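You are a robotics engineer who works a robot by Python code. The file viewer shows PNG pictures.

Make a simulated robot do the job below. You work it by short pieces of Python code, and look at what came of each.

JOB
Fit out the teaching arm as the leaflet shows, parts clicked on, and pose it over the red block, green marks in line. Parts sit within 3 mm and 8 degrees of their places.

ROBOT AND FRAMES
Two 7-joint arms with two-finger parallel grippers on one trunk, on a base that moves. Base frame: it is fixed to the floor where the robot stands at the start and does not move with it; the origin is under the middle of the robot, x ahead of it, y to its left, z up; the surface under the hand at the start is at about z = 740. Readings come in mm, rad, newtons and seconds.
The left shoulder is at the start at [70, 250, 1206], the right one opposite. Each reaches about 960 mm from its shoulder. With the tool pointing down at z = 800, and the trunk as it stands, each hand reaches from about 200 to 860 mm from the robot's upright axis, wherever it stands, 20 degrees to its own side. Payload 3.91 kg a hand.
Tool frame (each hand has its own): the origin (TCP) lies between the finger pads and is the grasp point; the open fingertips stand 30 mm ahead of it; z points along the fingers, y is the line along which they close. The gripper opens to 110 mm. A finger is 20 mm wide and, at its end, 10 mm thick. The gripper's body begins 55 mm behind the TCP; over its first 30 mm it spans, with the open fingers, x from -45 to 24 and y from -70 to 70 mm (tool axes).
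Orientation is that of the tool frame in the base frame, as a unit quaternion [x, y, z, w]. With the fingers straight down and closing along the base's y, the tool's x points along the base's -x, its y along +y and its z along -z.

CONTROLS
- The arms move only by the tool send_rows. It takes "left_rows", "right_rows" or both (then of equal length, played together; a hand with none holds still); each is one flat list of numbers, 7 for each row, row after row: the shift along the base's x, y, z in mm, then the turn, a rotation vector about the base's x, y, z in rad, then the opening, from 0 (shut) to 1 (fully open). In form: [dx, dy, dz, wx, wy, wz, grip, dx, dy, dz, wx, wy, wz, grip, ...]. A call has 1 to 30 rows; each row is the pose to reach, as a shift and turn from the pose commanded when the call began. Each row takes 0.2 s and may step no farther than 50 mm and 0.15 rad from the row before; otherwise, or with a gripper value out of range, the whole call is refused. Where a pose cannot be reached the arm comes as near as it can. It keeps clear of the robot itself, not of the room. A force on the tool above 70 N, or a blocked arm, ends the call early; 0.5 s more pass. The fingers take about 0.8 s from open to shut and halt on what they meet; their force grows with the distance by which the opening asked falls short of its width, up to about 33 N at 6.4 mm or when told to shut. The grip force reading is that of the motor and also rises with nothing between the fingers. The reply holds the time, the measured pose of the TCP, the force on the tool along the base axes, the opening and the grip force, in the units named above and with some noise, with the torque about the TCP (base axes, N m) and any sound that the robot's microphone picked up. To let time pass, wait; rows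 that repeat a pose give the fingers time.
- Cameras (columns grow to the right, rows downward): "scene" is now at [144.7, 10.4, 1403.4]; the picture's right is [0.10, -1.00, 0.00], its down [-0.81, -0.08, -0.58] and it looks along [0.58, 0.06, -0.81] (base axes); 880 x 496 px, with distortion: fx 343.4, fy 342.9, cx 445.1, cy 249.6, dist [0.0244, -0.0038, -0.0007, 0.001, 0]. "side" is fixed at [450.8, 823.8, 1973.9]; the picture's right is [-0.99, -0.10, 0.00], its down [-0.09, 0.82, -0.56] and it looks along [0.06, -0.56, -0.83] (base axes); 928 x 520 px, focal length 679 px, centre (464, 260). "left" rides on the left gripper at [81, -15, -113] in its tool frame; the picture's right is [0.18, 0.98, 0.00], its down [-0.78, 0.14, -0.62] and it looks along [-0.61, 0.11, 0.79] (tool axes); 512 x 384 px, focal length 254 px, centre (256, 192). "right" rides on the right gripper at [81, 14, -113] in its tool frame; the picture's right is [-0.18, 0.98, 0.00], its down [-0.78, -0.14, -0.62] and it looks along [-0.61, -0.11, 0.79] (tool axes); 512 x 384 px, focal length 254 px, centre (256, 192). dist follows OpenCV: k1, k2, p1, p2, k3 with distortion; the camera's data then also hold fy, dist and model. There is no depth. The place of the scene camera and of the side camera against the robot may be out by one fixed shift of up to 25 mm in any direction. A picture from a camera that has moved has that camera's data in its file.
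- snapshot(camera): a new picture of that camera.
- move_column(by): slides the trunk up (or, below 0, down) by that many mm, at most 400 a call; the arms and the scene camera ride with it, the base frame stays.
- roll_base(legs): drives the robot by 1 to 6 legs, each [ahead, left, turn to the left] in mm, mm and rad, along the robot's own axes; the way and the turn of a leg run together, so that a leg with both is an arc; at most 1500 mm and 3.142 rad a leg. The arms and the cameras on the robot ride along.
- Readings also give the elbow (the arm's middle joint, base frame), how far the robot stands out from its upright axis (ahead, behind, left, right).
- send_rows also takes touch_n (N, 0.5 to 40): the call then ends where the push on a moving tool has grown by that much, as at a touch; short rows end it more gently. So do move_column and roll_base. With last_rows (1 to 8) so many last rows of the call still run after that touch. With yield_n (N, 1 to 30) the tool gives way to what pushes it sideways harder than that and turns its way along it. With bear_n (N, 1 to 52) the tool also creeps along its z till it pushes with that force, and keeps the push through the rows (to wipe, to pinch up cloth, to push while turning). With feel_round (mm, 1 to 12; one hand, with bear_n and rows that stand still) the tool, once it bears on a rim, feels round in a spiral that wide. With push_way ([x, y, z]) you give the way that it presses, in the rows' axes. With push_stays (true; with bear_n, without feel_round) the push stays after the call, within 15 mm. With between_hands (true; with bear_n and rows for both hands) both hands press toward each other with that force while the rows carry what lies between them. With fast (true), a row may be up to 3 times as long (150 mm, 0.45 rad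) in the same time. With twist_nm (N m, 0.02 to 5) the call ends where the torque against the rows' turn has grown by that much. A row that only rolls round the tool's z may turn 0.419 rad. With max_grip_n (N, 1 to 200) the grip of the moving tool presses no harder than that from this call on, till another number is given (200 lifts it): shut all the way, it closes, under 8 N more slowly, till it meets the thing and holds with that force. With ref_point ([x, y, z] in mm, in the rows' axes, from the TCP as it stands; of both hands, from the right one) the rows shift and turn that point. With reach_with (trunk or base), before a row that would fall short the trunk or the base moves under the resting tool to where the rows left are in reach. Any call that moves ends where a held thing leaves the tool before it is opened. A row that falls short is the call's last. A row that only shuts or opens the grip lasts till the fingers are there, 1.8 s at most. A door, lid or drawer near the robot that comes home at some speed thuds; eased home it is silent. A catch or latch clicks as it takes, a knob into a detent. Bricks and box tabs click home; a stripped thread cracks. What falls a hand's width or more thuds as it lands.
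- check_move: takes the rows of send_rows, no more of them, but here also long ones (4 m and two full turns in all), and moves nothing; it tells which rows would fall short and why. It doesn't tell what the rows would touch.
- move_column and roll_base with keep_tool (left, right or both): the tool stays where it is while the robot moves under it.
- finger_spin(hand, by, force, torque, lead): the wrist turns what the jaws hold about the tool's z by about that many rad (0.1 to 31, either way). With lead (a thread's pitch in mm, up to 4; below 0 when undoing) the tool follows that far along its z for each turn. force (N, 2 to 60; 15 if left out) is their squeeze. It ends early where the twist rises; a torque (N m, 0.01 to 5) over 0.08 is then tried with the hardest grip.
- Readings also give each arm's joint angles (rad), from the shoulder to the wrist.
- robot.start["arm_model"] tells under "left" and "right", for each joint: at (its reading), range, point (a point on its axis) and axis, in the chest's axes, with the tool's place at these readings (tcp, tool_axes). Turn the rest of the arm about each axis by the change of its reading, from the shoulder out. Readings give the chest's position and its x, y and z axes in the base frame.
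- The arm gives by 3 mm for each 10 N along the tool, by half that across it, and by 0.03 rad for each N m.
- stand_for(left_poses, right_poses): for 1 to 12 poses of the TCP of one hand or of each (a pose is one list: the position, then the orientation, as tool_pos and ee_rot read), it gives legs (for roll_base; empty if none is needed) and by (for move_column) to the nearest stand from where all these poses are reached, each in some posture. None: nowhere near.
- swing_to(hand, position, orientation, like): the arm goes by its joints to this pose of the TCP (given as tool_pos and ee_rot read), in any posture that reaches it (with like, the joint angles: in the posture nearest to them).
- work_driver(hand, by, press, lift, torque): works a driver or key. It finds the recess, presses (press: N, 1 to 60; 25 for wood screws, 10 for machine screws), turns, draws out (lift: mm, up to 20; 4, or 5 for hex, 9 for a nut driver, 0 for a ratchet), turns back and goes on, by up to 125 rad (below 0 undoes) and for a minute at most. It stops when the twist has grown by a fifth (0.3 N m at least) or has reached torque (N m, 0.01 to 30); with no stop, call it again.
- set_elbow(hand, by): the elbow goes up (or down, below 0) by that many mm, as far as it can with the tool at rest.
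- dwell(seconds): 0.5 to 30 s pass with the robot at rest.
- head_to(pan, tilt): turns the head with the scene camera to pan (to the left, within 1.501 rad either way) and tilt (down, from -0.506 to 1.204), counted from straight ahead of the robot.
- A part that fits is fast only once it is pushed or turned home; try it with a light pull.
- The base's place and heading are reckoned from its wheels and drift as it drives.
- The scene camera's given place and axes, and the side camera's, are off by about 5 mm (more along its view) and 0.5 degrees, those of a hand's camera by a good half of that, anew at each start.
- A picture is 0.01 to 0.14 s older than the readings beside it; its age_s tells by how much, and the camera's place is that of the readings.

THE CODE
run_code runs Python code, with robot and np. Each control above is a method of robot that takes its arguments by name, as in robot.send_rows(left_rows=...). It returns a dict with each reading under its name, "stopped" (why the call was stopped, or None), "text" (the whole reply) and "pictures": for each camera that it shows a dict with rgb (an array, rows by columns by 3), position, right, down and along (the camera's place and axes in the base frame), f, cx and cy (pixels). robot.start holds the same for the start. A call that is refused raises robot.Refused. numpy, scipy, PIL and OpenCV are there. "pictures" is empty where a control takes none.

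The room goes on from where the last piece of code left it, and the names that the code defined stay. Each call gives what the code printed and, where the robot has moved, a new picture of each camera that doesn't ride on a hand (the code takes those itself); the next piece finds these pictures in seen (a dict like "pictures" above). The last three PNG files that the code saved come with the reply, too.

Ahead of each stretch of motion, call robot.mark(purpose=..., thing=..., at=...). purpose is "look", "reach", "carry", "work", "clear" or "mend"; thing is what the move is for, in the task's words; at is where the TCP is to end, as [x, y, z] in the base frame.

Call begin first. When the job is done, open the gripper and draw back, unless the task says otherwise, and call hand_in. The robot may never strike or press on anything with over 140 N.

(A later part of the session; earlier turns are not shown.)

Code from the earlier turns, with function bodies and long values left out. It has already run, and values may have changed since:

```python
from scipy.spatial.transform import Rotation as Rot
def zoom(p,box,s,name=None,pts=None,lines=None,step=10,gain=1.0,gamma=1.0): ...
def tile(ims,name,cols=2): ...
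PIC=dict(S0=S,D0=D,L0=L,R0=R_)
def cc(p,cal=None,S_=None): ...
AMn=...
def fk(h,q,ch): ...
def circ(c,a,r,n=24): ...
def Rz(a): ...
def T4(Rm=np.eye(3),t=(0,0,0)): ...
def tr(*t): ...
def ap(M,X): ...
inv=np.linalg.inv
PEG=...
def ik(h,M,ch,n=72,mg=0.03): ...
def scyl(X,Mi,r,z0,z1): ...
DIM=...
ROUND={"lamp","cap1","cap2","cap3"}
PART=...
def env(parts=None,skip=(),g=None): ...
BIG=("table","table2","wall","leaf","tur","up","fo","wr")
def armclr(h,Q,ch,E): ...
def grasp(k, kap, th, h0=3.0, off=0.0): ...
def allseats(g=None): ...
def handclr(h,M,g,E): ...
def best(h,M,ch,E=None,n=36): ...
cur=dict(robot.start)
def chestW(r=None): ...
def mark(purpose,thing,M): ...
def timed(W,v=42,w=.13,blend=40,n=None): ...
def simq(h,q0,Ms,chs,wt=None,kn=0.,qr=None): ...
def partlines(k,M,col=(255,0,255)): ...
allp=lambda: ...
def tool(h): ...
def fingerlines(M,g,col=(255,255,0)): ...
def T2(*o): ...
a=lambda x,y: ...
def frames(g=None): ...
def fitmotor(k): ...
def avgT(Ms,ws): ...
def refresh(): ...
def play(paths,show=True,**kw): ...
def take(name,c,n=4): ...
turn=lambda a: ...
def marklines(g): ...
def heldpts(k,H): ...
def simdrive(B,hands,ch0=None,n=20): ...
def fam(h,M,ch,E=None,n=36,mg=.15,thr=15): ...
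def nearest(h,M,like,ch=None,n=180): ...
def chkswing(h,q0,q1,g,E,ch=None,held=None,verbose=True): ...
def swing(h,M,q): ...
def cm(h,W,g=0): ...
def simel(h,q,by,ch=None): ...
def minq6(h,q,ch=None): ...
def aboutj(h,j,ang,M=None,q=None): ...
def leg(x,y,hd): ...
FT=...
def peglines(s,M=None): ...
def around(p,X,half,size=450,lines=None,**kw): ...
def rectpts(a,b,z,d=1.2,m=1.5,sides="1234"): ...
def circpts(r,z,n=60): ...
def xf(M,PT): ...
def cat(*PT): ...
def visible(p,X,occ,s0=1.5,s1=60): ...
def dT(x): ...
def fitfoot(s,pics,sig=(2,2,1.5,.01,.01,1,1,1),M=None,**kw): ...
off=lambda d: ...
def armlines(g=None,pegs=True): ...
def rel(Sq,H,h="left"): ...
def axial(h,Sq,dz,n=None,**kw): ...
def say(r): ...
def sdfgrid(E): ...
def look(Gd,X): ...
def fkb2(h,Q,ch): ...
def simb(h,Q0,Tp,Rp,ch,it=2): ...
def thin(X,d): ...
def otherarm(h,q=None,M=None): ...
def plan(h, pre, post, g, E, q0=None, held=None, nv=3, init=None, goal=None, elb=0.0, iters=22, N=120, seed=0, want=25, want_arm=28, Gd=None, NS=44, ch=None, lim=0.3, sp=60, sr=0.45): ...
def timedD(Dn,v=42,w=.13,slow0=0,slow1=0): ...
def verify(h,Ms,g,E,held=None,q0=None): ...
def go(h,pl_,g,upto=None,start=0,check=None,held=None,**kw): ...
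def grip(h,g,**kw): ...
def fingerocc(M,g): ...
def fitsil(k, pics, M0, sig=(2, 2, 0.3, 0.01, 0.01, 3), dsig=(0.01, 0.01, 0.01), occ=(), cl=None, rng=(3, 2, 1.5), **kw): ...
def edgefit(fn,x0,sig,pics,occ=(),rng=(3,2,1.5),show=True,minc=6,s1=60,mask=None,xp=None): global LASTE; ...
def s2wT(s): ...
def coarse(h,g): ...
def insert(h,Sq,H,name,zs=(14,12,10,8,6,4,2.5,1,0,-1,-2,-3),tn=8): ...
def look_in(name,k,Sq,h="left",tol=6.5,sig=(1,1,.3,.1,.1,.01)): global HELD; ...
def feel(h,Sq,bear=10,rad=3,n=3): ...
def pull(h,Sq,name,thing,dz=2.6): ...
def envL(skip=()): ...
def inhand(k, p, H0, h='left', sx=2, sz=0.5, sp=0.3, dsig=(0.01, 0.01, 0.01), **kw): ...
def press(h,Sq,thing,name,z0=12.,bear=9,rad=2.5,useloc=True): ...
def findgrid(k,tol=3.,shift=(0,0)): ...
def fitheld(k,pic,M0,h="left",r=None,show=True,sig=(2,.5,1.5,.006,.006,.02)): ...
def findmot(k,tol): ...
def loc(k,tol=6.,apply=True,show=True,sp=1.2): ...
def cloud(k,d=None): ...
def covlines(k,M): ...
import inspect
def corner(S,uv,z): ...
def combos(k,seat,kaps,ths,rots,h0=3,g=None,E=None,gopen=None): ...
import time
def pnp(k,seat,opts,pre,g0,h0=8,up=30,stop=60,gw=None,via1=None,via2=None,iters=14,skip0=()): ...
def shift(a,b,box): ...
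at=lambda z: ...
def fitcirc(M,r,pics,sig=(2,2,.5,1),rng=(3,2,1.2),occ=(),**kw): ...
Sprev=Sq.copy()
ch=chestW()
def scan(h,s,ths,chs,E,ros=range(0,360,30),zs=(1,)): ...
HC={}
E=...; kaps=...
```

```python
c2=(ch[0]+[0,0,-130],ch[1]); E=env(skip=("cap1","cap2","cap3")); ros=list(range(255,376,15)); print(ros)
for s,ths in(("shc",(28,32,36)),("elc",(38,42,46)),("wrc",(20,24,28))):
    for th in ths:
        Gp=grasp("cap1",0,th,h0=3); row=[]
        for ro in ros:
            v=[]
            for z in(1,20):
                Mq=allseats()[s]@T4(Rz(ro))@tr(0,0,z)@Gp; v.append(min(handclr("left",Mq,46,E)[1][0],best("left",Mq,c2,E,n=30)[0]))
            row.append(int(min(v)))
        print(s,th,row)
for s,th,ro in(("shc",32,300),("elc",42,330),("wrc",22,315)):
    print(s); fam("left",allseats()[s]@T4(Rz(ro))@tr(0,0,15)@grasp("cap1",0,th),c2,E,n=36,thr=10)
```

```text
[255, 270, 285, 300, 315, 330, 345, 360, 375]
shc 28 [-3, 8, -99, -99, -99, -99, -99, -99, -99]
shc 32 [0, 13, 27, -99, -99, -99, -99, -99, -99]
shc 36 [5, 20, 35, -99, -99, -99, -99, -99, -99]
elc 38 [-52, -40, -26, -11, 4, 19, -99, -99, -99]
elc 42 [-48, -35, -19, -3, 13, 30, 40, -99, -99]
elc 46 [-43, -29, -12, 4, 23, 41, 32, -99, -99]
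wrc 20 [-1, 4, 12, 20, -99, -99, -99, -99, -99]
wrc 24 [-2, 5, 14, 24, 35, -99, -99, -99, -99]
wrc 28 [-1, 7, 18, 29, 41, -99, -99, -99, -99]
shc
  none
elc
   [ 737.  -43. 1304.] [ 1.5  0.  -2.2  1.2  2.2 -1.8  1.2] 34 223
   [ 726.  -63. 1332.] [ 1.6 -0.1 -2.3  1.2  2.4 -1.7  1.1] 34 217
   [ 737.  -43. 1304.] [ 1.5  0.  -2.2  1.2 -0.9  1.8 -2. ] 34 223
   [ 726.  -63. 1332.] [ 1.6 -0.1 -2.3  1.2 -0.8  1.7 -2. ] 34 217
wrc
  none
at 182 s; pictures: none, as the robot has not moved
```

```python
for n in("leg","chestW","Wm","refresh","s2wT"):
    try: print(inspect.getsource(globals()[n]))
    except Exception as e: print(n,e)
print({k:v for k,v in cur.items() if "left" not in k and "right" not in k and k!="text"})
def chAt(x,y,hd,dz):
    B0=T4(Rz(np.degrees(-0.513)),(217,-21,0)); B1=T4(Rz(np.degrees(hd)),(x,y,dz)); C=B1@inv(B0)@T4(ch[1],ch[0]); return (C[:3,3],C[:3,:3])
def best2(h,M,c_,E,n=20,mg=.22,q4=.55):
    Q=ik(h,M,c_,n,mg=mg); Q=Q[(Q[:,3]>q4)&(Q[:,1]>-.15)] if len(Q) else Q
    if not len(Q): return -99
    d,ds=armclr(h,Q,c_,E); return float(np.minimum(d,ds+15).max())
CAND={}
for s,ths in(("shc",(25,32)),("elc",(35,42)),("wrc",(20,28))):
    for th in ths:
        CAND[s,th]=[(ro,allseats()[s]@T4(Rz(ro))@tr(0,0,20)@grasp("cap1",0,th)) for ro in range(285,376,15)]
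for c,ths in(("cap1",(25,32)),("cap2",(20,28))):
    for th in ths:
        L=[]
        for kap in range(120,241,15):
            M=PART[c]@grasp(c,kap,th); hc=handclr("left",M,50,env(skip=(c,)))
            if min(hc[0][0]+8,hc[1][0])>17: L.append((kap,M))
        CAND[c,th]=L
print(list(CAND))
t0=time.time()
for (x,y,hd) in[(217,-21,-.513),(217,-21,-.8),(217,-21,-1.05),(206,-120,-.513),(206,-120,-.8),(195,-220,-.513),(195,-220,-.8),(195,-220,-.25)]:
    for dz in(-60,-140):
        c_=chAt(x,y,hd,dz); print((x,y,hd,dz),[max((int(best2("left",M,c_,E)),a) for a,M in L) for L in CAND.values()])
print(time.time()-t0)
```

```text
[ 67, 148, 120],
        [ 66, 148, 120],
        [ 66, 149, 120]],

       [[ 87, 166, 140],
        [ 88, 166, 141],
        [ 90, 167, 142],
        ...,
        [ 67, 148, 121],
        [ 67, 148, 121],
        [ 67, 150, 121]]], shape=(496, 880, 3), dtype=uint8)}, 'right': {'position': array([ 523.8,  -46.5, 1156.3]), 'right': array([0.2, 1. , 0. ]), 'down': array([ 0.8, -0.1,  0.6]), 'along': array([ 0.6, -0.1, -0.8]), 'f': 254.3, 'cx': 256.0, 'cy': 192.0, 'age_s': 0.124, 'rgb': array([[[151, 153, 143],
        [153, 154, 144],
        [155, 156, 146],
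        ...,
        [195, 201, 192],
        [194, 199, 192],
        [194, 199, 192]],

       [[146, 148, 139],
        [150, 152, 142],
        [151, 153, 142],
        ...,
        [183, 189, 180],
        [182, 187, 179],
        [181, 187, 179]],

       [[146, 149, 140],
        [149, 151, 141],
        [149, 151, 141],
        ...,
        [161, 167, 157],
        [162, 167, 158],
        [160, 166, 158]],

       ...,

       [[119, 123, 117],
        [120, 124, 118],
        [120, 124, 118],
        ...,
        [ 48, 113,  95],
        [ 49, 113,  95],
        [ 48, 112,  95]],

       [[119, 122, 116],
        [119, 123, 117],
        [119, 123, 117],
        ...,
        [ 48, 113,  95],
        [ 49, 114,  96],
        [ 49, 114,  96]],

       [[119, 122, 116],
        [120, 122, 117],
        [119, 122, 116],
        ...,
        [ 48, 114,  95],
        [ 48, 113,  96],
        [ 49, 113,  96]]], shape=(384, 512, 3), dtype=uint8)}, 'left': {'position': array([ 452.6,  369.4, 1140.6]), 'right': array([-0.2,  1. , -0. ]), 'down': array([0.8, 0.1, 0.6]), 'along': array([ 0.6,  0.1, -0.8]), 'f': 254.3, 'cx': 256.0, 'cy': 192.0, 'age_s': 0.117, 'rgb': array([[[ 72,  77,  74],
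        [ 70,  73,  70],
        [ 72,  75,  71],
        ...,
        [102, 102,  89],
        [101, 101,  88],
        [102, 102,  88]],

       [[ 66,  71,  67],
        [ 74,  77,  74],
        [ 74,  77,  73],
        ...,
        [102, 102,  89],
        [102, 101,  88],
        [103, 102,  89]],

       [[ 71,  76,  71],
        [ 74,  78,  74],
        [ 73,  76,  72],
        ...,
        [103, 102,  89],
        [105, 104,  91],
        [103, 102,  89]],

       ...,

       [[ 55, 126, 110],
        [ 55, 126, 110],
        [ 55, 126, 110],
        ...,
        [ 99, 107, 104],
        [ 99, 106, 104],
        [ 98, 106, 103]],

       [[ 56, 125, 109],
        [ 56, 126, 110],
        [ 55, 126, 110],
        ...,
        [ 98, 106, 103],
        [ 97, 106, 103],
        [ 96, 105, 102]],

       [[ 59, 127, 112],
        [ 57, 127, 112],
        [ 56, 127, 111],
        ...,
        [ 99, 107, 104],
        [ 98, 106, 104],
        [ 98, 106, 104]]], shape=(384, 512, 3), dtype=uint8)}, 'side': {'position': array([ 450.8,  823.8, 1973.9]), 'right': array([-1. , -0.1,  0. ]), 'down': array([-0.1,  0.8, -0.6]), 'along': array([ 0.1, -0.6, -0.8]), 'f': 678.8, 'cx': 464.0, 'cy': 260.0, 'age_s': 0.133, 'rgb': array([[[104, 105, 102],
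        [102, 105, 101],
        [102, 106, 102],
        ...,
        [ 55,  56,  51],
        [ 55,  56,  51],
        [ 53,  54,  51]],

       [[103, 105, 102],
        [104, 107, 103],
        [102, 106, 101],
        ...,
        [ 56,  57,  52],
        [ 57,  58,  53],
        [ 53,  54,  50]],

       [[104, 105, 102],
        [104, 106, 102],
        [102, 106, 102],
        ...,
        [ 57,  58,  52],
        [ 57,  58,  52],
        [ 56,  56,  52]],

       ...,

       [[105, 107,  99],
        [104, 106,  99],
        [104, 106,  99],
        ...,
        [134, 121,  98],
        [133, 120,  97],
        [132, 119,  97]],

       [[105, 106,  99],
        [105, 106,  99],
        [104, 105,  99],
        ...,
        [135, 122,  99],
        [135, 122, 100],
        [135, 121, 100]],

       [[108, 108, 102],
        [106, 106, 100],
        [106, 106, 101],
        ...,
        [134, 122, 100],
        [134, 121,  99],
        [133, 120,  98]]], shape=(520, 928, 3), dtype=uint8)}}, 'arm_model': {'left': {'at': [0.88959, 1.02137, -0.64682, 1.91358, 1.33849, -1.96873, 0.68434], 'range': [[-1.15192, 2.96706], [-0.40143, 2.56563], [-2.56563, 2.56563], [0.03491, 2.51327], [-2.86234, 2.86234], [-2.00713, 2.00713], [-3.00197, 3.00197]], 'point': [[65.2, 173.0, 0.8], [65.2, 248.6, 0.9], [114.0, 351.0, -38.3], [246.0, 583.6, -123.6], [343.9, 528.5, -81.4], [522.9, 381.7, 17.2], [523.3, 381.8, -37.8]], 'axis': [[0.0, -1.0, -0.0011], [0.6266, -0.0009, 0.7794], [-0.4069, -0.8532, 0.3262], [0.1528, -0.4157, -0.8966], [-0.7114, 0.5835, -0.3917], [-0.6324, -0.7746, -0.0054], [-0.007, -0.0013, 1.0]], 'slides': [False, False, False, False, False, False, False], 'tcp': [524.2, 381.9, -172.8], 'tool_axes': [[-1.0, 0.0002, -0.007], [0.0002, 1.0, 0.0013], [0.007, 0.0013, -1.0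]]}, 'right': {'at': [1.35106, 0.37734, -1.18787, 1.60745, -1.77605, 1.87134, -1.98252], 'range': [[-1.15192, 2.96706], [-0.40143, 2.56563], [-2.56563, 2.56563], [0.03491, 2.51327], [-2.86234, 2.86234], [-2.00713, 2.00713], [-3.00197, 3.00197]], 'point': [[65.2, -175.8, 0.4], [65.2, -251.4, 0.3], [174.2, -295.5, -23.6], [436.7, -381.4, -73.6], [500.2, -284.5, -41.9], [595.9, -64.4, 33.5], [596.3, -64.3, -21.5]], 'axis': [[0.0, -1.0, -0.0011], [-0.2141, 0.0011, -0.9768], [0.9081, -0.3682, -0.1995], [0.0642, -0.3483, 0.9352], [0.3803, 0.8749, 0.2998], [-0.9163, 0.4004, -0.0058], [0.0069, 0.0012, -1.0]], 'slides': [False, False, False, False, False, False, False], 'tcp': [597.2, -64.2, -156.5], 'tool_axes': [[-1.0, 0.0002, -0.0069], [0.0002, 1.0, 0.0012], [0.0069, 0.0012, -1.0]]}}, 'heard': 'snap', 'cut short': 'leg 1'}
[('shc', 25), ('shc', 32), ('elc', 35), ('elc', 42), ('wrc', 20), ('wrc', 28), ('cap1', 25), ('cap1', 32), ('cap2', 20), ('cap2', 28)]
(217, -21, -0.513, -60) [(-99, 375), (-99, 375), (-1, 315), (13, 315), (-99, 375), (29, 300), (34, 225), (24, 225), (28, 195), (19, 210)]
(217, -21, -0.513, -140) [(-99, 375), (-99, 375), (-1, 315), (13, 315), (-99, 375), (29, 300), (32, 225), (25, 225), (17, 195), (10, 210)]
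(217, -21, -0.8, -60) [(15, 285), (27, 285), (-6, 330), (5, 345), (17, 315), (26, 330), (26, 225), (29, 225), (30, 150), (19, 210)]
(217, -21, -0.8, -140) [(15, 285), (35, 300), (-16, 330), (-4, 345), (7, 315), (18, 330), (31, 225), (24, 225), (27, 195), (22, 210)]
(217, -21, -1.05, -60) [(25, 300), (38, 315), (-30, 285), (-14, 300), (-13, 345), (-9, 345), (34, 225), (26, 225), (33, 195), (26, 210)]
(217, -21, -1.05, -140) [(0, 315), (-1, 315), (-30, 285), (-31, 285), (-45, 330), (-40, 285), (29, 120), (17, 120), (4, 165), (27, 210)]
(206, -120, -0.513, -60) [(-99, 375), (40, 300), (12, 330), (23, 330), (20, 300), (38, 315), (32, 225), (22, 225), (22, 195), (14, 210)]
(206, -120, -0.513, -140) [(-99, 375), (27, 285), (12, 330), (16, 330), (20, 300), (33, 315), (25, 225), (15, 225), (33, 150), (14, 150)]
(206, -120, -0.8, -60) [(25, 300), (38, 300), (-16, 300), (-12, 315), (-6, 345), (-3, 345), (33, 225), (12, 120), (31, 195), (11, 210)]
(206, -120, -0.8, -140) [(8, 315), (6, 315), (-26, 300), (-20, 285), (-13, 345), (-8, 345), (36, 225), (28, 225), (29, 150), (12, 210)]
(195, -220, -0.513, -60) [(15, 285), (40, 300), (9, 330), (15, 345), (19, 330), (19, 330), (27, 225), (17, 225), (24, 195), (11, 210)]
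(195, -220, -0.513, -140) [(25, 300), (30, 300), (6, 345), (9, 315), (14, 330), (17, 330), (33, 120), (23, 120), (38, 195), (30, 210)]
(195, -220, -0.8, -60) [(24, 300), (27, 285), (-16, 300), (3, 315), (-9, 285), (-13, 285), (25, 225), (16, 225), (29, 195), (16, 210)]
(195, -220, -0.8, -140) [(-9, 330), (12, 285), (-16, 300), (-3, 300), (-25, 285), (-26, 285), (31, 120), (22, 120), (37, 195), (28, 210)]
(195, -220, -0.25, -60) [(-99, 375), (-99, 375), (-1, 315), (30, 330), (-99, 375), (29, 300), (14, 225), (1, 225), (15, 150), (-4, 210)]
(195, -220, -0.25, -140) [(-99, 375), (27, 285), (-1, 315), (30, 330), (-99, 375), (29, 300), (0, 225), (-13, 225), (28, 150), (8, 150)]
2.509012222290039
at 182 s; pictures: none, as the robot has not moved
```

```python
chs={dz:chAt(217,-21,-.513,dz) for dz in(0,-60,-120)}
E=env(skip=("cap1","cap2","cap3"))
def hq(M,g,E): hc=handclr("left",M,g,E); return hc
for th in(-65,-55,-45,-35,-28,28,35,42,50):
    line=f"th {th}: "
    for c in("cap1","cap2","cap3"):
        Ec=env(skip=(c,)); L=[]
        for kap in range(0,360,10):
            M=PART[c]@grasp(c,kap,th); bs={dz:best2("left",M,c_,Ec) for dz,c_ in chs.items()}
            if max(bs.values())<5: continue
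            hc=hq(M,50,Ec); m=min(hc[0][0]+8,hc[1][0]); L+=[(int(min(m,b)),kap,dz) for dz,b in bs.items()]
        line+=f"{c} {max(L) if L else None} "
    for s in("shc","elc","wrc"):
        L=[]
        for ro in range(0,360,15):
            M=allseats()[s]@T4(Rz(ro))@tr(0,0,20)@grasp("cap1",0,th); bs={dz:best2("left",M,c_,E) for dz,c_ in chs.items()}
            if max(bs.values())<5: continue
            m=hq(M@inv(grasp("cap1",0,th))@tr(0,0,-19)@grasp("cap1",0,th),46,E)[1][0]; L+=[(int(min(m,b)),ro,dz) for dz,b in bs.items()]
        line+=f"| {s} {max(L) if L else None} "
    print(line)
```

```text
th -65: cap1 (12, 70, -60) cap2 (9, 50, -120) cap3 (19, 350, 0) | shc (37, 120, -120) | elc (29, 120, 0) | wrc (51, 135, 0) 
th -55: cap1 (26, 60, -120) cap2 (13, 50, -120) cap3 (34, 350, 0) | shc (43, 105, -60) | elc (41, 135, 0) | wrc (58, 135, 0) 
th -45: cap1 (24, 50, -120) cap2 (12, 40, -120) cap3 (42, 10, 0) | shc (55, 105, -120) | elc (38, 150, 0) | wrc (64, 135, 0) 
th -35: cap1 (26, 50, -60) cap2 (13, 40, 0) cap3 (41, 10, 0) | shc (18, 90, -120) | elc None | wrc (40, 120, -120) 
th -28: cap1 (28, 40, -120) cap2 (17, 30, -60) cap3 (41, 330, 0) | shc None | elc None | wrc (29, 120, -60) 
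th 28: cap1 (28, 220, -120) cap2 (17, 210, -60) cap3 (41, 190, 0) | shc None | elc None | wrc (29, 300, -60) 
th 35: cap1 (19, 220, -120) cap2 (13, 220, 0) cap3 (41, 190, 0) | shc (18, 270, -120) | elc None | wrc (39, 300, 0) 
th 42: cap1 (21, 240, -60) cap2 (14, 220, -120) cap3 (41, 190, 0) | shc (31, 270, -60) | elc (13, 315, 0) | wrc (52, 300, 0) 
th 50: cap1 (14, 250, 0) cap2 (13, 230, -60) cap3 (42, 190, 0) | shc (22, 255, 0) | elc (37, 330, 0) | wrc (61, 315, 0)
at 182 s; pictures: none, as the robot has not moved
```

```python
def cappost(Sq,Gp,back=42,zax=13):
    Ma=Sq@tr(0,0,zax)@Gp; e=Gp[:3,2].copy(); e[2]=0; e=-e/np.linalg.norm(e)
    return [Sq@tr(e[0]*back,e[1]*back,zax+9)@Gp,Ma]
k="cap3"; E=envL(skip=(k,)); Gd=sdfgrid(E); M0=tool("left"); pre=[M0,tr(*(Sprev[:3,2]*45))@M0]; out=[]; t0=time.time()
for kap in(-50,-10,30):
    th=-52; Gp=grasp(k,kap,th); Mp=PART[k]@Gp; print("pick",kap,handclr("left",Mp,52,E),end=" ")
    a=plan("left",pre,[Mp@tr(0,0,-20)@T4(np.eye(3),Mp[:3,:3].T@[0,0,22]),Mp],52,E,Gd=Gd,iters=14)
    for ro in(140,):
        for lg in(False,True):
            Sq_=allseats()["elc"]@T4(Rz(ro-kap)); print("   place",ro,lg,end=" ")
            b=plan("left",[Mp,tr(0,0,25)@Mp],cappost(Sq_,Gp),38,E,Gd=Gd,q0=a["Q"][-1],held=heldpts(k,inv(Gp)),iters=22,nv=3,init=dict(via=[(470,40,950),(560,-40,1080),(650,-150,1090)],long=lg))
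            out.append((round(a["c"]+b["c"],1),kap,th,ro,a,b))
out.sort(key=lambda o:o[0]); print([o[:4] for o in out],time.time()-t0)
```

```text
pick -50 ((24.3, 'wh'), (20.3, 'wh')) {'c': 4.4, 'hand': 21, 'short': 0, 'arm': 95, 'armend': 95, 'self': 66, 'lim': 0.62, 'j': 4, 'err': 0.6, 'Lq': 1.7, 'Lt': 448, 'La': 1.7, 'minq6': 0.81} elbow by 0 q [-0.29, 0.71, -1.3, 1.48, -1.51, -0.81, -0.98]
   place 140 False {'c': 8.1, 'hand': 15, 'short': 0, 'arm': 28, 'armend': 52, 'self': 129, 'lim': 0.29, 'j': 6, 'err': 1.5, 'Lq': 5.8, 'Lt': 614, 'La': 2.4, 'minq6': 0.56} elbow by 0 q [1.18, 0.08, -1.94, 1.14, 1.77, -1.67, -2.05]
   place 140 True {'c': 42.0, 'hand': 15, 'short': 0, 'arm': 29, 'armend': 52, 'self': 129, 'lim': -1.34, 'j': 5, 'err': 1.8, 'Lq': 5.0, 'Lt': 889, 'La': 5.2, 'minq6': 0.43} elbow by 0 q [1.34, -0.02, -2.27, 1.14, -4.2, -1.48, -2.12]
pick -10 ((29.4, 'wh'), (39.4, 'table')) {'c': 8.7, 'hand': 21, 'short': 0, 'arm': 117, 'armend': 117, 'self': 21, 'lim': 0.61, 'j': 4, 'err': 0.6, 'Lq': 1.8, 'Lt': 438, 'La': 1.6, 'minq6': 0.93} elbow by 0 q [-0.39, 0.48, -1.15, 1.45, -1.21, -1.23, -0.95]
   place 140 False {'c': 10.5, 'hand': 22, 'short': 0, 'arm': 28, 'armend': 52, 'self': 33, 'lim': 0.3, 'j': 6, 'err': 2.0, 'Lq': 5.8, 'Lt': 608, 'La': 2.5, 'minq6': 0.43} elbow by 0 q [1.19, 0.07, -1.96, 1.14, 1.78, -1.67, -2.05]
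   place 140 True {'c': 41.8, 'hand': 22, 'short': 0, 'arm': 28, 'armend': 28, 'self': 33, 'lim': -0.54, 'j': 2, 'err': 1.4, 'Lq': 5.5, 'Lt': 678, 'La': 5.6, 'minq6': 1.24} elbow by 0 q [0.43, -0.75, 0.45, 1.14, -1.24, -2.02, 3.07]
pick 30 ((26.8, 'leaf'), (34.1, 'fl')) {'c': 5.3, 'hand': 21, 'short': 0, 'arm': 105, 'armend': 105, 'self': 48, 'lim': 0.29, 'j': 6, 'err': 0.6, 'Lq': 2.3, 'Lt': 433, 'La': 1.8, 'minq6': 0.93} elbow by 0 q [-0.31, 0.28, -1.07, 1.38, -0.86, -1.63, -0.74]
   place 140 False {'c': 8.6, 'hand': 17, 'short': 0, 'arm': 28, 'armend': 52, 'self': 59, 'lim': 0.31, 'j': 6, 'err': 2.0, 'Lq': 6.0, 'Lt': 634, 'La': 3.0, 'minq6': 0.51} elbow by 0 q [1.2, 0.07, -1.97, 1.14, 1.8, -1.65, -2.05]
   place 140 True {'c': 38.4, 'hand': 17, 'short': 0, 'arm': 28, 'armend': 28, 'self': 51, 'lim': -0.54, 'j': 2, 'err': 1.5, 'Lq': 5.2, 'Lt': 606, 'La': 5.2, 'minq6': 1.65} elbow by 0 q [0.43, -0.75, 0.45, 1.14, -1.25, -2.02, 3.07]
[(12.5, -50, -52, 140), (13.9, 30, -52, 140), (19.2, -10, -52, 140), (43.7, 30, -52, 140), (46.4, -50, -52, 140), (50.5, -10, -52, 140)] 58.69147324562073
at 182 s; pictures: none, as the robot has not moved
```

```python
kap=-35; th=-52; Gp=grasp(k,kap,th); Mp=PART[k]@Gp; print(handclr("left",Mp,52,E))
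pa=plan("left",pre,[tr(0,0,20)@Mp@tr(0,0,-15),Mp],52,E,Gd=Gd,iters=22)
verify("left",pa["Ms"],52,envL(skip=(k,"sm2")))
assert pa["info"]["hand"]>=18 and pa["info"]["self"]>40
mark("clear","second small motor",pre[1]); grip("left",42)
mark("reach","blue cap",Mp)
r=go("left",pa,(42,52))
take("L56","left"); loc("L56"); p=cc(PIC["L56"])
Ma,d=fitsil(k,[p],PART[k],sig=(3,3,.3,.01,.01,.01),dsig=(1,.01,1),rng=(6,3,2)); print(Ma[:3,3],PART[k][:3,3],d)
tile([zoom(p,(0,0,512,384),1.3,step=50,lines=allp()),around(p,ap(Ma,[0,0,10]),40,size=500,lines=partlines(k,Ma))],"/tmp/a.png")
```

```text
((21.0, 'wh'), (20.3, 'wh'))
{'c': 4.3, 'hand': 21, 'short': 0, 'arm': 105, 'armend': 105, 'self': 53, 'lim': 0.62, 'j': 4, 'err': 0.6, 'Lq': 1.7, 'Lt': 438, 'La': 1.6, 'minq6': 0.93} elbow by 0 q [-0.34, 0.63, -1.25, 1.48, -1.38, -0.97, -0.99]
verify n 49 fing (3.0, 'table', 48) body (20.3, 'wh', 48) held None arm 105 48 miss 0.2 q [-0.34, 0.63, -1.25, 1.48, -1.38, -0.97, -0.99]
grip left 41.7 0.2 F [-0.3, -1.8, -0.9] T [-0.02, 0.0, 0.0] None None
t 187.1 stop None {} pos [424.4 100.4 797.2] err [4.399, 0.006] F [0.3, -0.8, -0.6] w 51.5 
  q [-0.39, 0.68, -1.25, 1.58, -1.38, -1.01, -1.03] pred [-0.38, 0.68, -1.25, 1.58, -1.37, -1.01, -1.04]
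loc L56 n 5 dx [ 0.5  0.1 -0.5] dr [ 0.1  0.9 -0.3] rms 0.08
edge [0.37, 0.12, -0.0, -0.0, 0.0, 0.0, -0.38, 0.0, 0.42] +- [0.22, 0.25, 0.3, 0.01, 0.01, 0.01, 0.33, 0.01, 0.8] n [84] med 0.17
[450.7  83.2 740.2] [450.3  83.1 740.2] [37.6 38.  18.4]
at 187 s; pictures: scene, side, a.png
```

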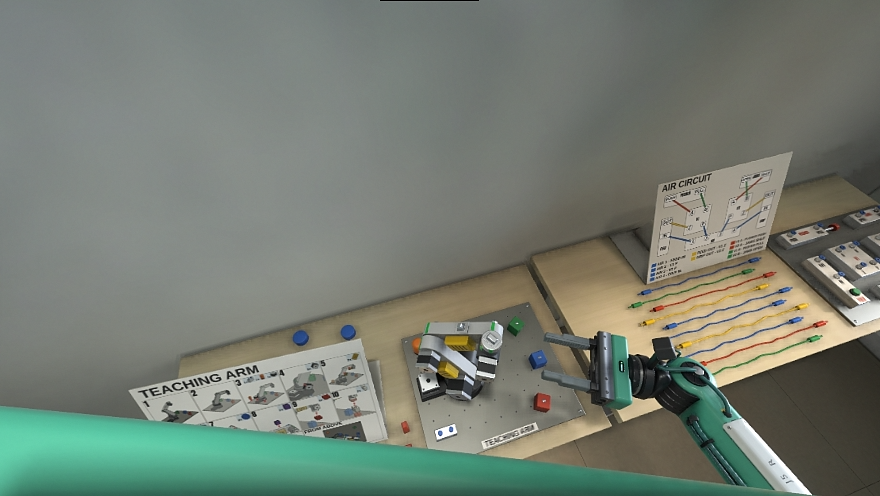

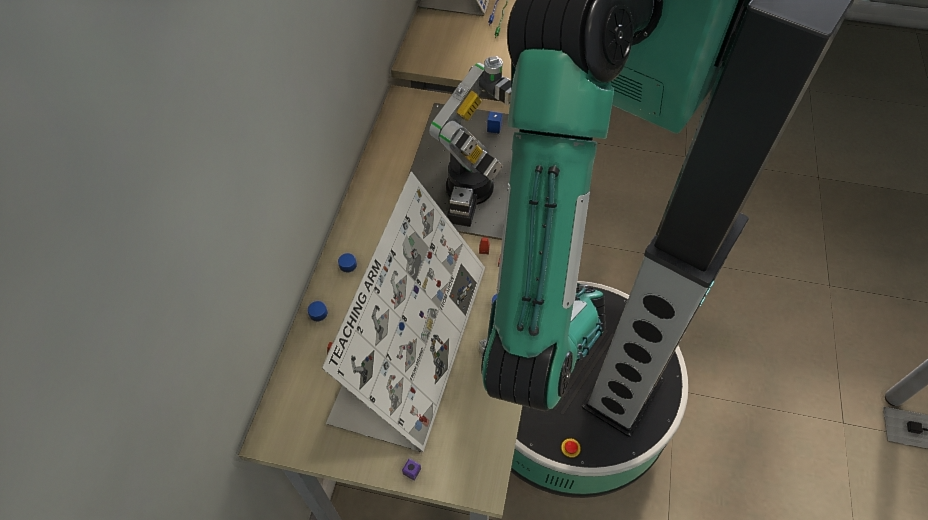

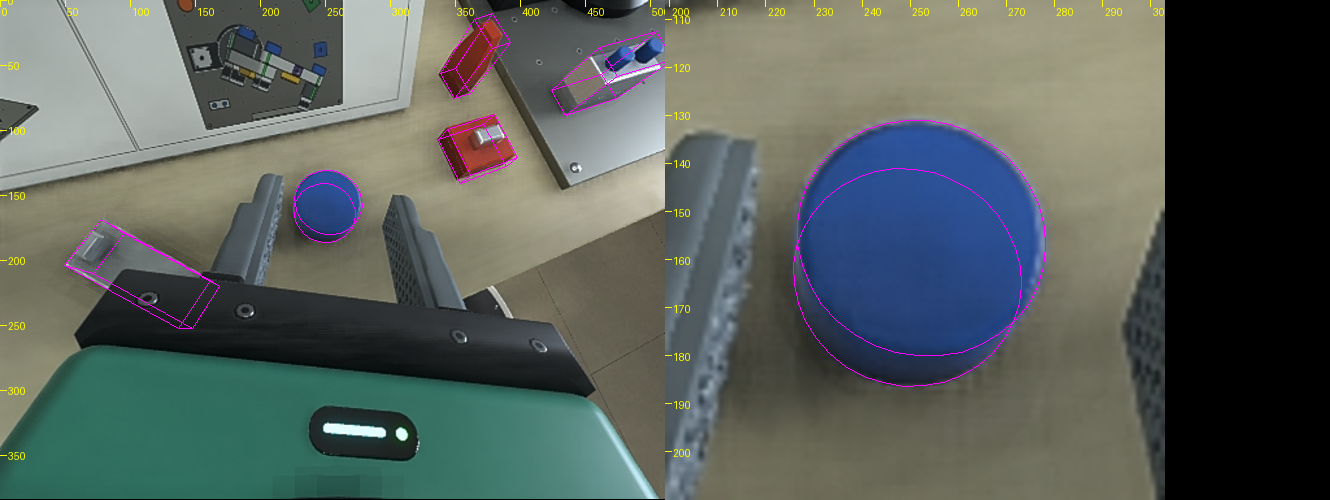

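```python
for c in("cap1","cap2","cap3"): DIM[c]=(37.6,37.6,18.2)
PART[k]=Ma; Gp=grasp(k,kap,th); Mp=Ma@Gp
mark("reach","blue cap",Mp)
r=play({"left":(timed([tool("left"),Mp],v=16,n=4),52)},show=False); say(r); print(tool("left")[:3,3]-Mp[:3,3],r["left_wrist_force"])
take("L57","left"); loc("L57")
r=grip("left",0)
take("L58","left"); loc("L58"); p=cc(PIC["L58"]); Mt=tool("left")
HELD=inhand(k,p,inv(Mt)@Ma,sx=2,sz=.4); print(inv(Gp)[:3,3],np.degrees(Rot.from_matrix((Gp@HELD)[:3,:3]).as_rotvec()))
tile([zoom(p,(0,0,512,384),1.3,step=50,lines=allp()),around(p,ap(Ma,[0,0,10]),32,size=500,lines=partlines(k,Mt@HELD))],"/tmp/a.png")
```

```text
t 188.4 heard None stop 
[ 0.6 -0.1  0.1] [-1.1, -0.1, -0.9]
loc L57 n 2 dx [0. 0. 0.] dr [0. 0. 0.] rms 0.0
grip left 36.9 32.4 F [-1.5, -0.9, 0.4] T [-0.03, 0.02, -0.02] None None
loc L58 n 2 dx [0. 0. 0.] dr [0. 0. 0.] rms 0.0
edge [0.14, 0.49, 0.19, 0.0, 0.0, 0.0, 0.0, 0.0, 0.0] +- [0.15, 0.17, 0.34, 0.1, 0.1, 0.01, 0.01, 0.01, 0.01] n [69] med 0.2
held [-14.2   0.1  29.4] was [-14.2   0.5  29.6] dim [37.6 37.6 18.2]
[-13.7  -0.   30.1] [-0.1  0.1  0. ]
at 189 s; pictures: scene, side, a.png
```

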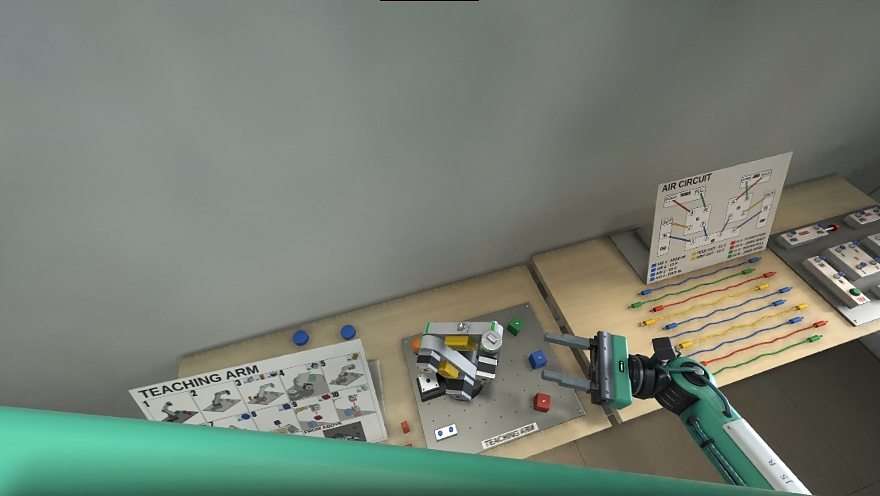

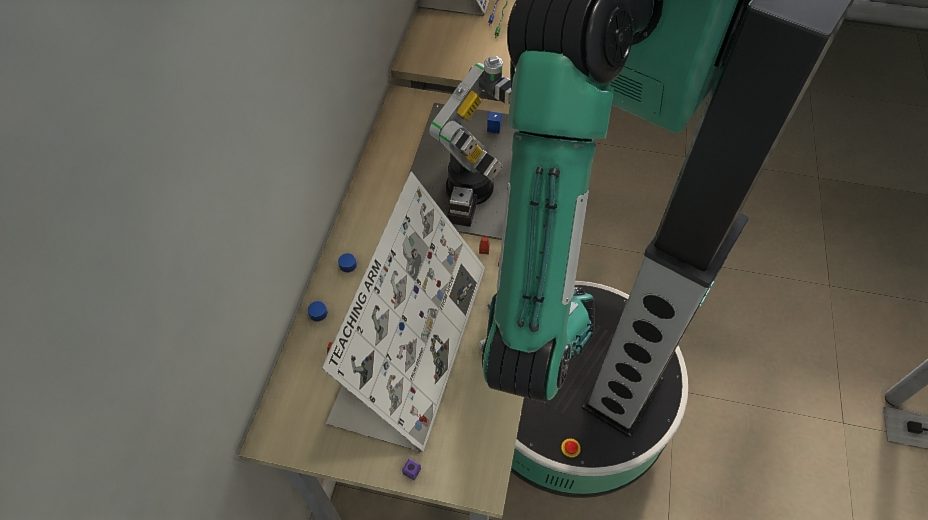

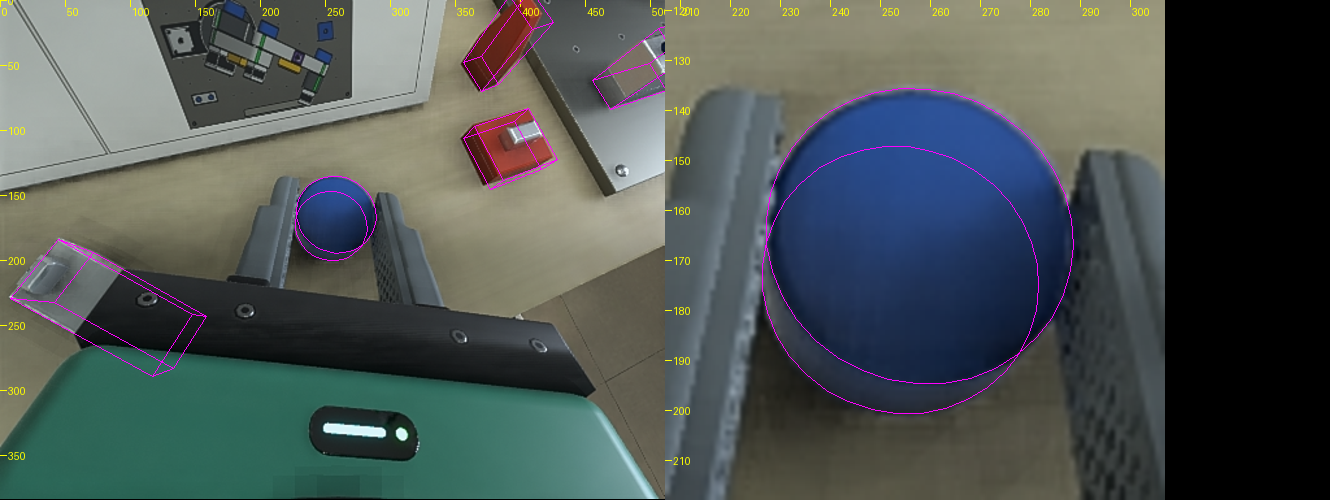

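```python
Gp=inv(HELD); hp=heldpts(k,HELD); hp=ap(HELD,np.concatenate([circpts(19,z,24)[0] for z in(0,9,18)])); E=envL(skip=(k,)); Gd=sdfgrid(E); res=[]
for ro,sd in((135,0),(145,1),(140,2)):
    Sq_=allseats()["elc"]@T4(Rz(ro-kap))
    b=plan("left",[Mt,tr(0,0,25)@Mt],cappost(Sq_,Gp),38,E,Gd=Gd,held=hp,iters=32,nv=3,seed=sd,want=30,want_arm=40,init=dict(via=[(470,40,950),(560,-40,1080),(650,-150,1090)]))
    b["Sq"]=Sq_; res.append(b); n=len(b["Ms"])-b["npost"]; verify("left",b["Ms"][3:n],38,E,hp,q0=b["Q"][2])
p2=min(res,key=lambda a:a["c"]); Sq=p2["Sq"]; at=lambda z:Sq@tr(0,0,z)@inv(HELD)
print(np.round([M[:3,3] for M in p2["Ms"][::4]])); print(p2["Q"][::4].round(2))
Ql,bad=simq("left",p2["Q"][-1],[at(z) for z in(10,5,0)],chestW()); print(Ql[-1].round(2),bad,armclr("left",Ql,chestW(),E),handclr("left",at(1),38,E),handclr("left",at(1),48,E))
```

```text
{'c': 8.5, 'hand': 20, 'short': 0, 'arm': 40, 'armend': 45, 'self': 89, 'lim': 0.24, 'j': 6, 'err': 1.6, 'Lq': 5.3, 'Lt': 598, 'La': 2.2, 'minq6': 0.58} elbow by 0 q [1.09, 0.13, -1.77, 1.16, 1.65, -1.72, -2.09]
verify n 44 fing (24.9, 'fo', 43) body (28.7, 'wall', 38) held (20.1, 'peg_elc', 43) arm 38 36 miss 0.2 q [1.15, 0.13, -1.75, 1.21, 1.7, -1.77, -2.05]
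{'c': 10.5, 'hand': 21, 'short': 0, 'arm': 40, 'armend': 58, 'self': 89, 'lim': 0.15, 'j': 6, 'err': 1.7, 'Lq': 5.5, 'Lt': 609, 'La': 2.3, 'minq6': 0.57} elbow by 0 q [1.1, 0.06, -1.82, 1.09, 1.63, -1.81, -2.0]
verify n 44 fing (24.9, 'fo', 43) body (31.0, 'wall', 36) held (20.1, 'peg_elc', 43) arm 38 36 miss 0.2 q [1.15, 0.04, -1.79, 1.12, 1.67, -1.86, -1.96]
{'c': 8.0, 'hand': 20, 'short': 0, 'arm': 40, 'armend': 52, 'self': 89, 'lim': 0.3, 'j': 6, 'err': 1.7, 'Lq': 5.7, 'Lt': 653, 'La': 2.3, 'minq6': 0.5} elbow by 0 q [1.19, 0.07, -1.97, 1.13, 1.79, -1.66, -2.06]
verify n 44 fing (24.9, 'fo', 43) body (23.6, 'leaf', 16) held (20.0, 'peg_elc', 43) arm 39 34 miss 0.2 q [1.25, 0.06, -1.94, 1.16, 1.84, -1.71, -2.02]
[[ 439.   92.  770.]
 [ 439.   92.  802.]
 [ 449.   81.  832.]
 [ 476.   52.  877.]
 [ 522.    5.  944.]
 [ 578.  -59. 1022.]
 [ 622. -126. 1075.]
 [ 639. -188. 1076.]
 [ 635. -234. 1047.]
 [ 630. -256. 1026.]
 [ 632. -252. 1032.]
 [ 637. -237. 1039.]
 [ 639. -213.  992.]]
[[-0.4  0.7 -1.2  1.5 -1.4 -1.  -1. ]
 [-0.4  0.7 -1.2  1.6 -1.3 -0.9 -1.1]
 [-0.3  0.9 -1.2  1.9 -1.  -0.7 -1.2]
 [ 0.   1.  -1.4  2.  -0.3 -0.5 -1.6]
 [ 0.6  1.1 -1.7  2.2  0.5 -0.5 -1.9]
 [ 0.9  1.  -1.8  2.2  1.  -0.7 -2.1]
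 [ 1.1  0.8 -1.7  2.   1.3 -0.8 -2.2]
 [ 1.1  0.7 -1.7  1.8  1.6 -0.9 -2.3]
 [ 1.1  0.5 -1.7  1.6  1.7 -1.  -2.4]
 [ 1.2  0.3 -1.8  1.4  1.7 -1.2 -2.3]
 [ 1.2  0.1 -1.9  1.3  1.8 -1.5 -2.1]
 [ 1.2  0.1 -1.9  1.2  1.8 -1.7 -2. ]]
[ 1.2  0.1 -2.   1.2  1.8 -1.6 -2. ] 0.035067823953795596 (array([54.5, 58.9, 58.4]), array([210. , 210.9, 211.8])) ((3.9, 'fo'), (42.5, 'fo')) ((3.9, 'fo'), (42.5, 'fo'))
at 189 s; pictures: none, as the robot has not moved
```

```python
mark("carry","blue cap",at(1))
r=go("left",p2,0)
take("L59","left"); loc("L59"); p=cc(PIC["L59"]); take("R59","right"); pr=cc(PIC["R59"])
S0=allseats()["elc"]
H2=inhand(k,p,HELD,sx=1,sz=.3)
tile([zoom(p,(0,0,512,384),1.5,step=50,lines=armlines()),around(p,S0[:3,3],32,size=570,gain=1.2,lines=peglines("elc",S0))],"/tmp/a.png")
```

```text
t 195.0 stop None {} pos [ 638.2 -230.6 1031.3] err [0.794, 0.003] F [0.5, 0.3, -0.2] w 36.9 
  q [1.23, 0.08, -1.9, 1.19, 1.8, -1.72, -2.0] pred [1.24, 0.06, -1.94, 1.16, 1.83, -1.71, -2.02]
loc L59 n 11 dx [ 1.1 -1.4  0.1] dr [ 1.7  0.3 -0.9] rms 0.08
edge [-0.02, -0.02, 0.07, 0.0, 0.0, 0.0, 0.0, 0.0, 0.0] +- [0.13, 0.15, 0.27, 0.1, 0.1, 0.01, 0.01, 0.01, 0.01] n [69] med 0.23
held [-14.2   0.1  29.3] was [-14.2   0.1  29.4] dim [37.6 37.6 18.2]
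at 195 s; pictures: scene, side, a.png
```

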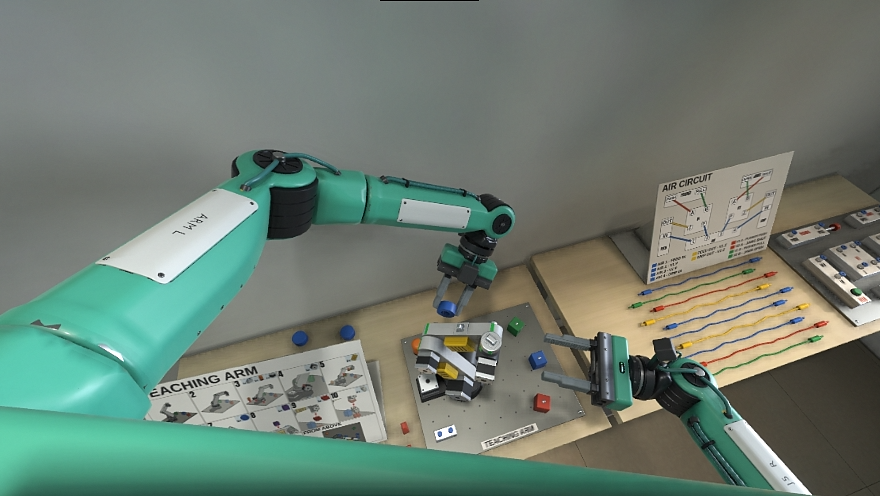

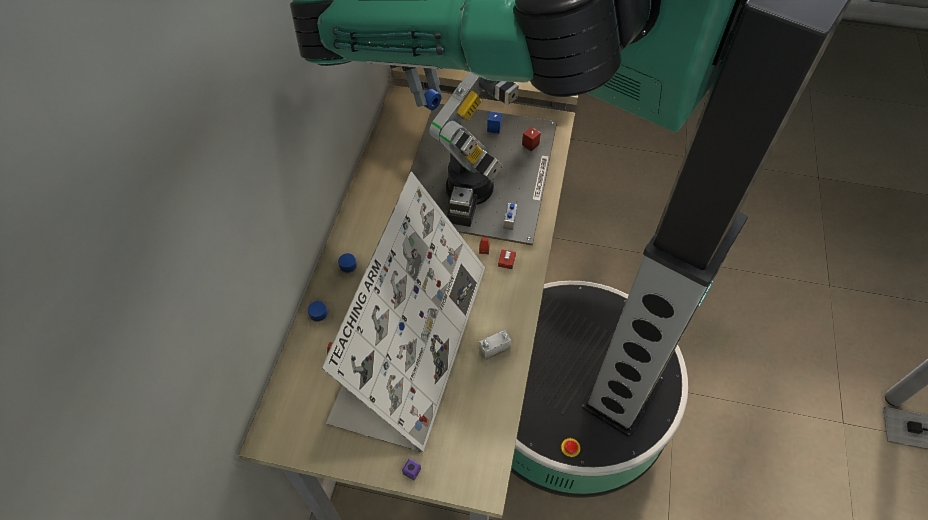

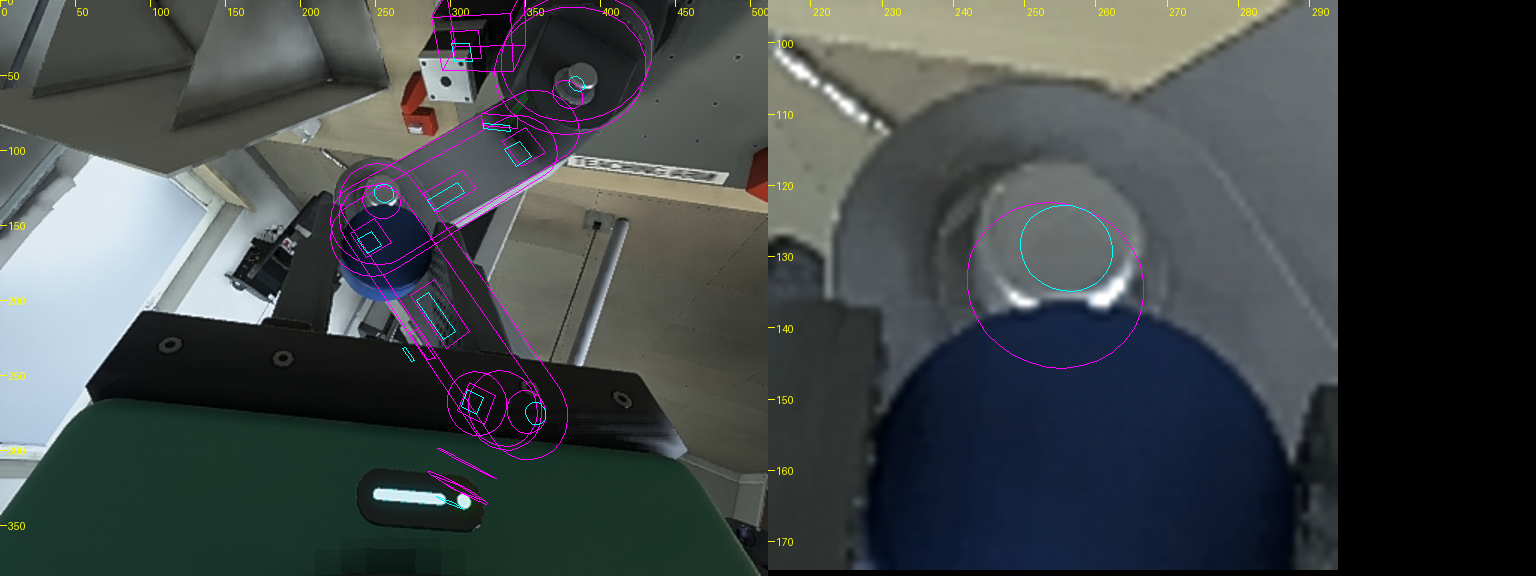

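```python
Mhi=inv(tool("left")@HELD); occ=[lambda Y:scyl(Y,Mhi,20.5,-1,19)]
def fc(M,r,p,z,occ,arc=None,**kw):
    Mc,rc=fitcirc(M@tr(0,0,z),r,[p],sig=(2,2,.01,1.5),occ=occ,**kw); print("  z",z,"centre",(inv(M)@Mc)[:2,3],"r",round(rc,2)); return [(circ(Mc[:3,3],Mc[:3,2],rc,48),(0,255,0))]
ln=fc(S0,8.8,p,8.2,occ,minc=4,rng=(2.5,1.5,1.2))
ln+=fc(S0,13,p,.3,occ+[lambda Y:scyl(Y,inv(S0),10,1.5,9)],minc=2.5,rng=(2.5,1.5,1.2))
ln+=fc(S0,24,p,0,occ,minc=3,rng=(2.5,1.5,1.2),mask=lambda p,X:ap(inv(S0),X)[:,0]<0)
Ssh=allseats()["shc"]
print("cam in seat",ap(inv(S0),p["position"]),ap(inv(Ssh),p["position"]))
tile([around(p,S0[:3,3],32,size=600,gain=1.4,lines=ln),around(p,Ssh[:3,3],50,size=600,gain=2.2,lines=peglines("shc"))],"/tmp/a.png")
```

```text
edge [-1.73, 0.17, 0.0, 0.23] +- [0.2, 0.17, 0.01, 0.14] n [64] med 0.16
  z 8.2 centre [-1.7  0.2] r 9.03
edge [0.36, -0.51, -0.0, -0.04] +- [0.52, 0.42, 0.01, 0.26] n [23] med 0.13
  z 0.3 centre [ 0.4 -0.5] r 12.96
edge [-1.32, 0.45, 0.0, 0.61] +- [0.6, 0.31, 0.01, 0.46] n [38] med 0.18
  z 0 centre [-1.3  0.5] r 24.61
cam in seat [ 62.3 -70.5 185.6] [ -50.8 -214.2  185.6]
at 195 s; pictures: a.png
```

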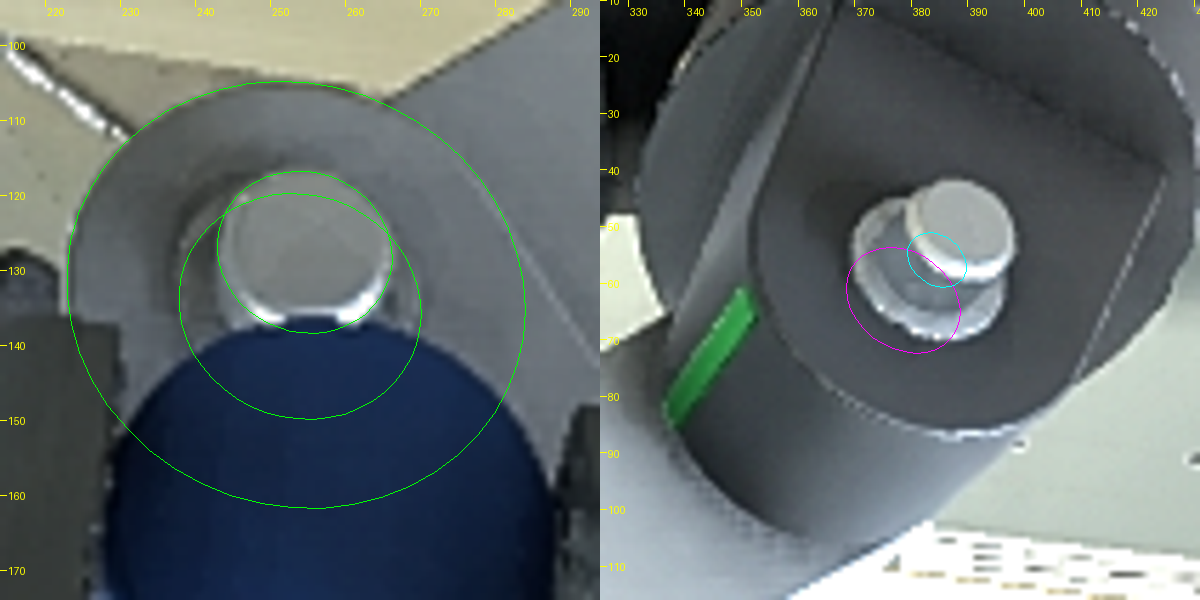

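```python
for s in("shc","elc","wrc"): PEG[s]=(18,18); FT[s]=(26,26)
DIM["rpeg"]=(18,18,9); 
if isinstance(ROUND,set): ROUND.add("rpeg")
else: ROUND=tuple(ROUND)+("rpeg",)
clp=lambda d:np.concatenate([circpts(d[0]/2,z,72)[0] for z in(0.4,d[2]-1.5)]+[circpts(d[0]/2-1.4,d[2],72)[0]])
Ms_,rs_=fitcirc(Ssh@tr(0,0,8.4),13,[p],sig=(.7,.3,4,.5),occ=[lambda Y:scyl(Y,inv(Ssh@tr(0,0,8)),10,1.5,9)],minc=4,rng=(4,2,1.2)); print("foot",(inv(Ssh)@Ms_)[:3,3],rs_)
Ms0=Ms_@tr(0,0,-.4)
Mg,d=fitsil("rpeg",[p],Ms0,sig=(.01,.01,.01,.01,.01,.01),dsig=(1,.01,2),cl=clp,minc=4,rng=(2,1.5,1.2)); print("peg",d)
DIM["rpeg"]=(d[0],d[0],d[2])
Me,d=fitsil("rpeg",[p],S0@tr(-1.5,0,0),sig=(2,2,.01,.01,.01,.01),cl=clp,minc=4,rng=(2,1.5,1.2),occ=occ); print("elbow",(inv(S0)@Me)[:3,3])
pl=lambda M:[(circ(ap(M,[0,0,z]),M[:3,2],r_,48),(0,255,0)) for z,r_ in((.4,13),(DIM["rpeg"][2],7.6))]
tile([around(p,S0[:3,3],26,size=600,gain=2,lines=pl(Me)),around(p,Ms0[:3,3],26,size=600,gain=2.2,lines=pl(Ms0))],"/tmp/a.png")
```

```text
edge [-0.17, 0.0, -1.02, 0.1] +- [0.18, 0.3, 0.33, 0.14] n [64] med 0.1
foot [-0.2  0.   7.4] 13.097006459431459
edge [0.0, 0.0, 0.0, -0.0, 0.0, 0.0, -0.45, 0.0, 1.02] +- [0.01, 0.01, 0.01, 0.01, 0.01, 0.01, 0.33, 0.01, 0.25] n [79] med 0.15
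peg [17.6 18.  10. ]
edge [-0.29, 0.4, 0.0, 0.0, -0.0, 0.0, 0.0, 0.0, -0.0] +- [0.2, 0.2, 0.01, 0.01, 0.01, 0.01, 0.01, 0.01, 0.01] n [46] med 0.21
elbow [-1.8  0.4  0. ]
at 195 s; pictures: a.png
```

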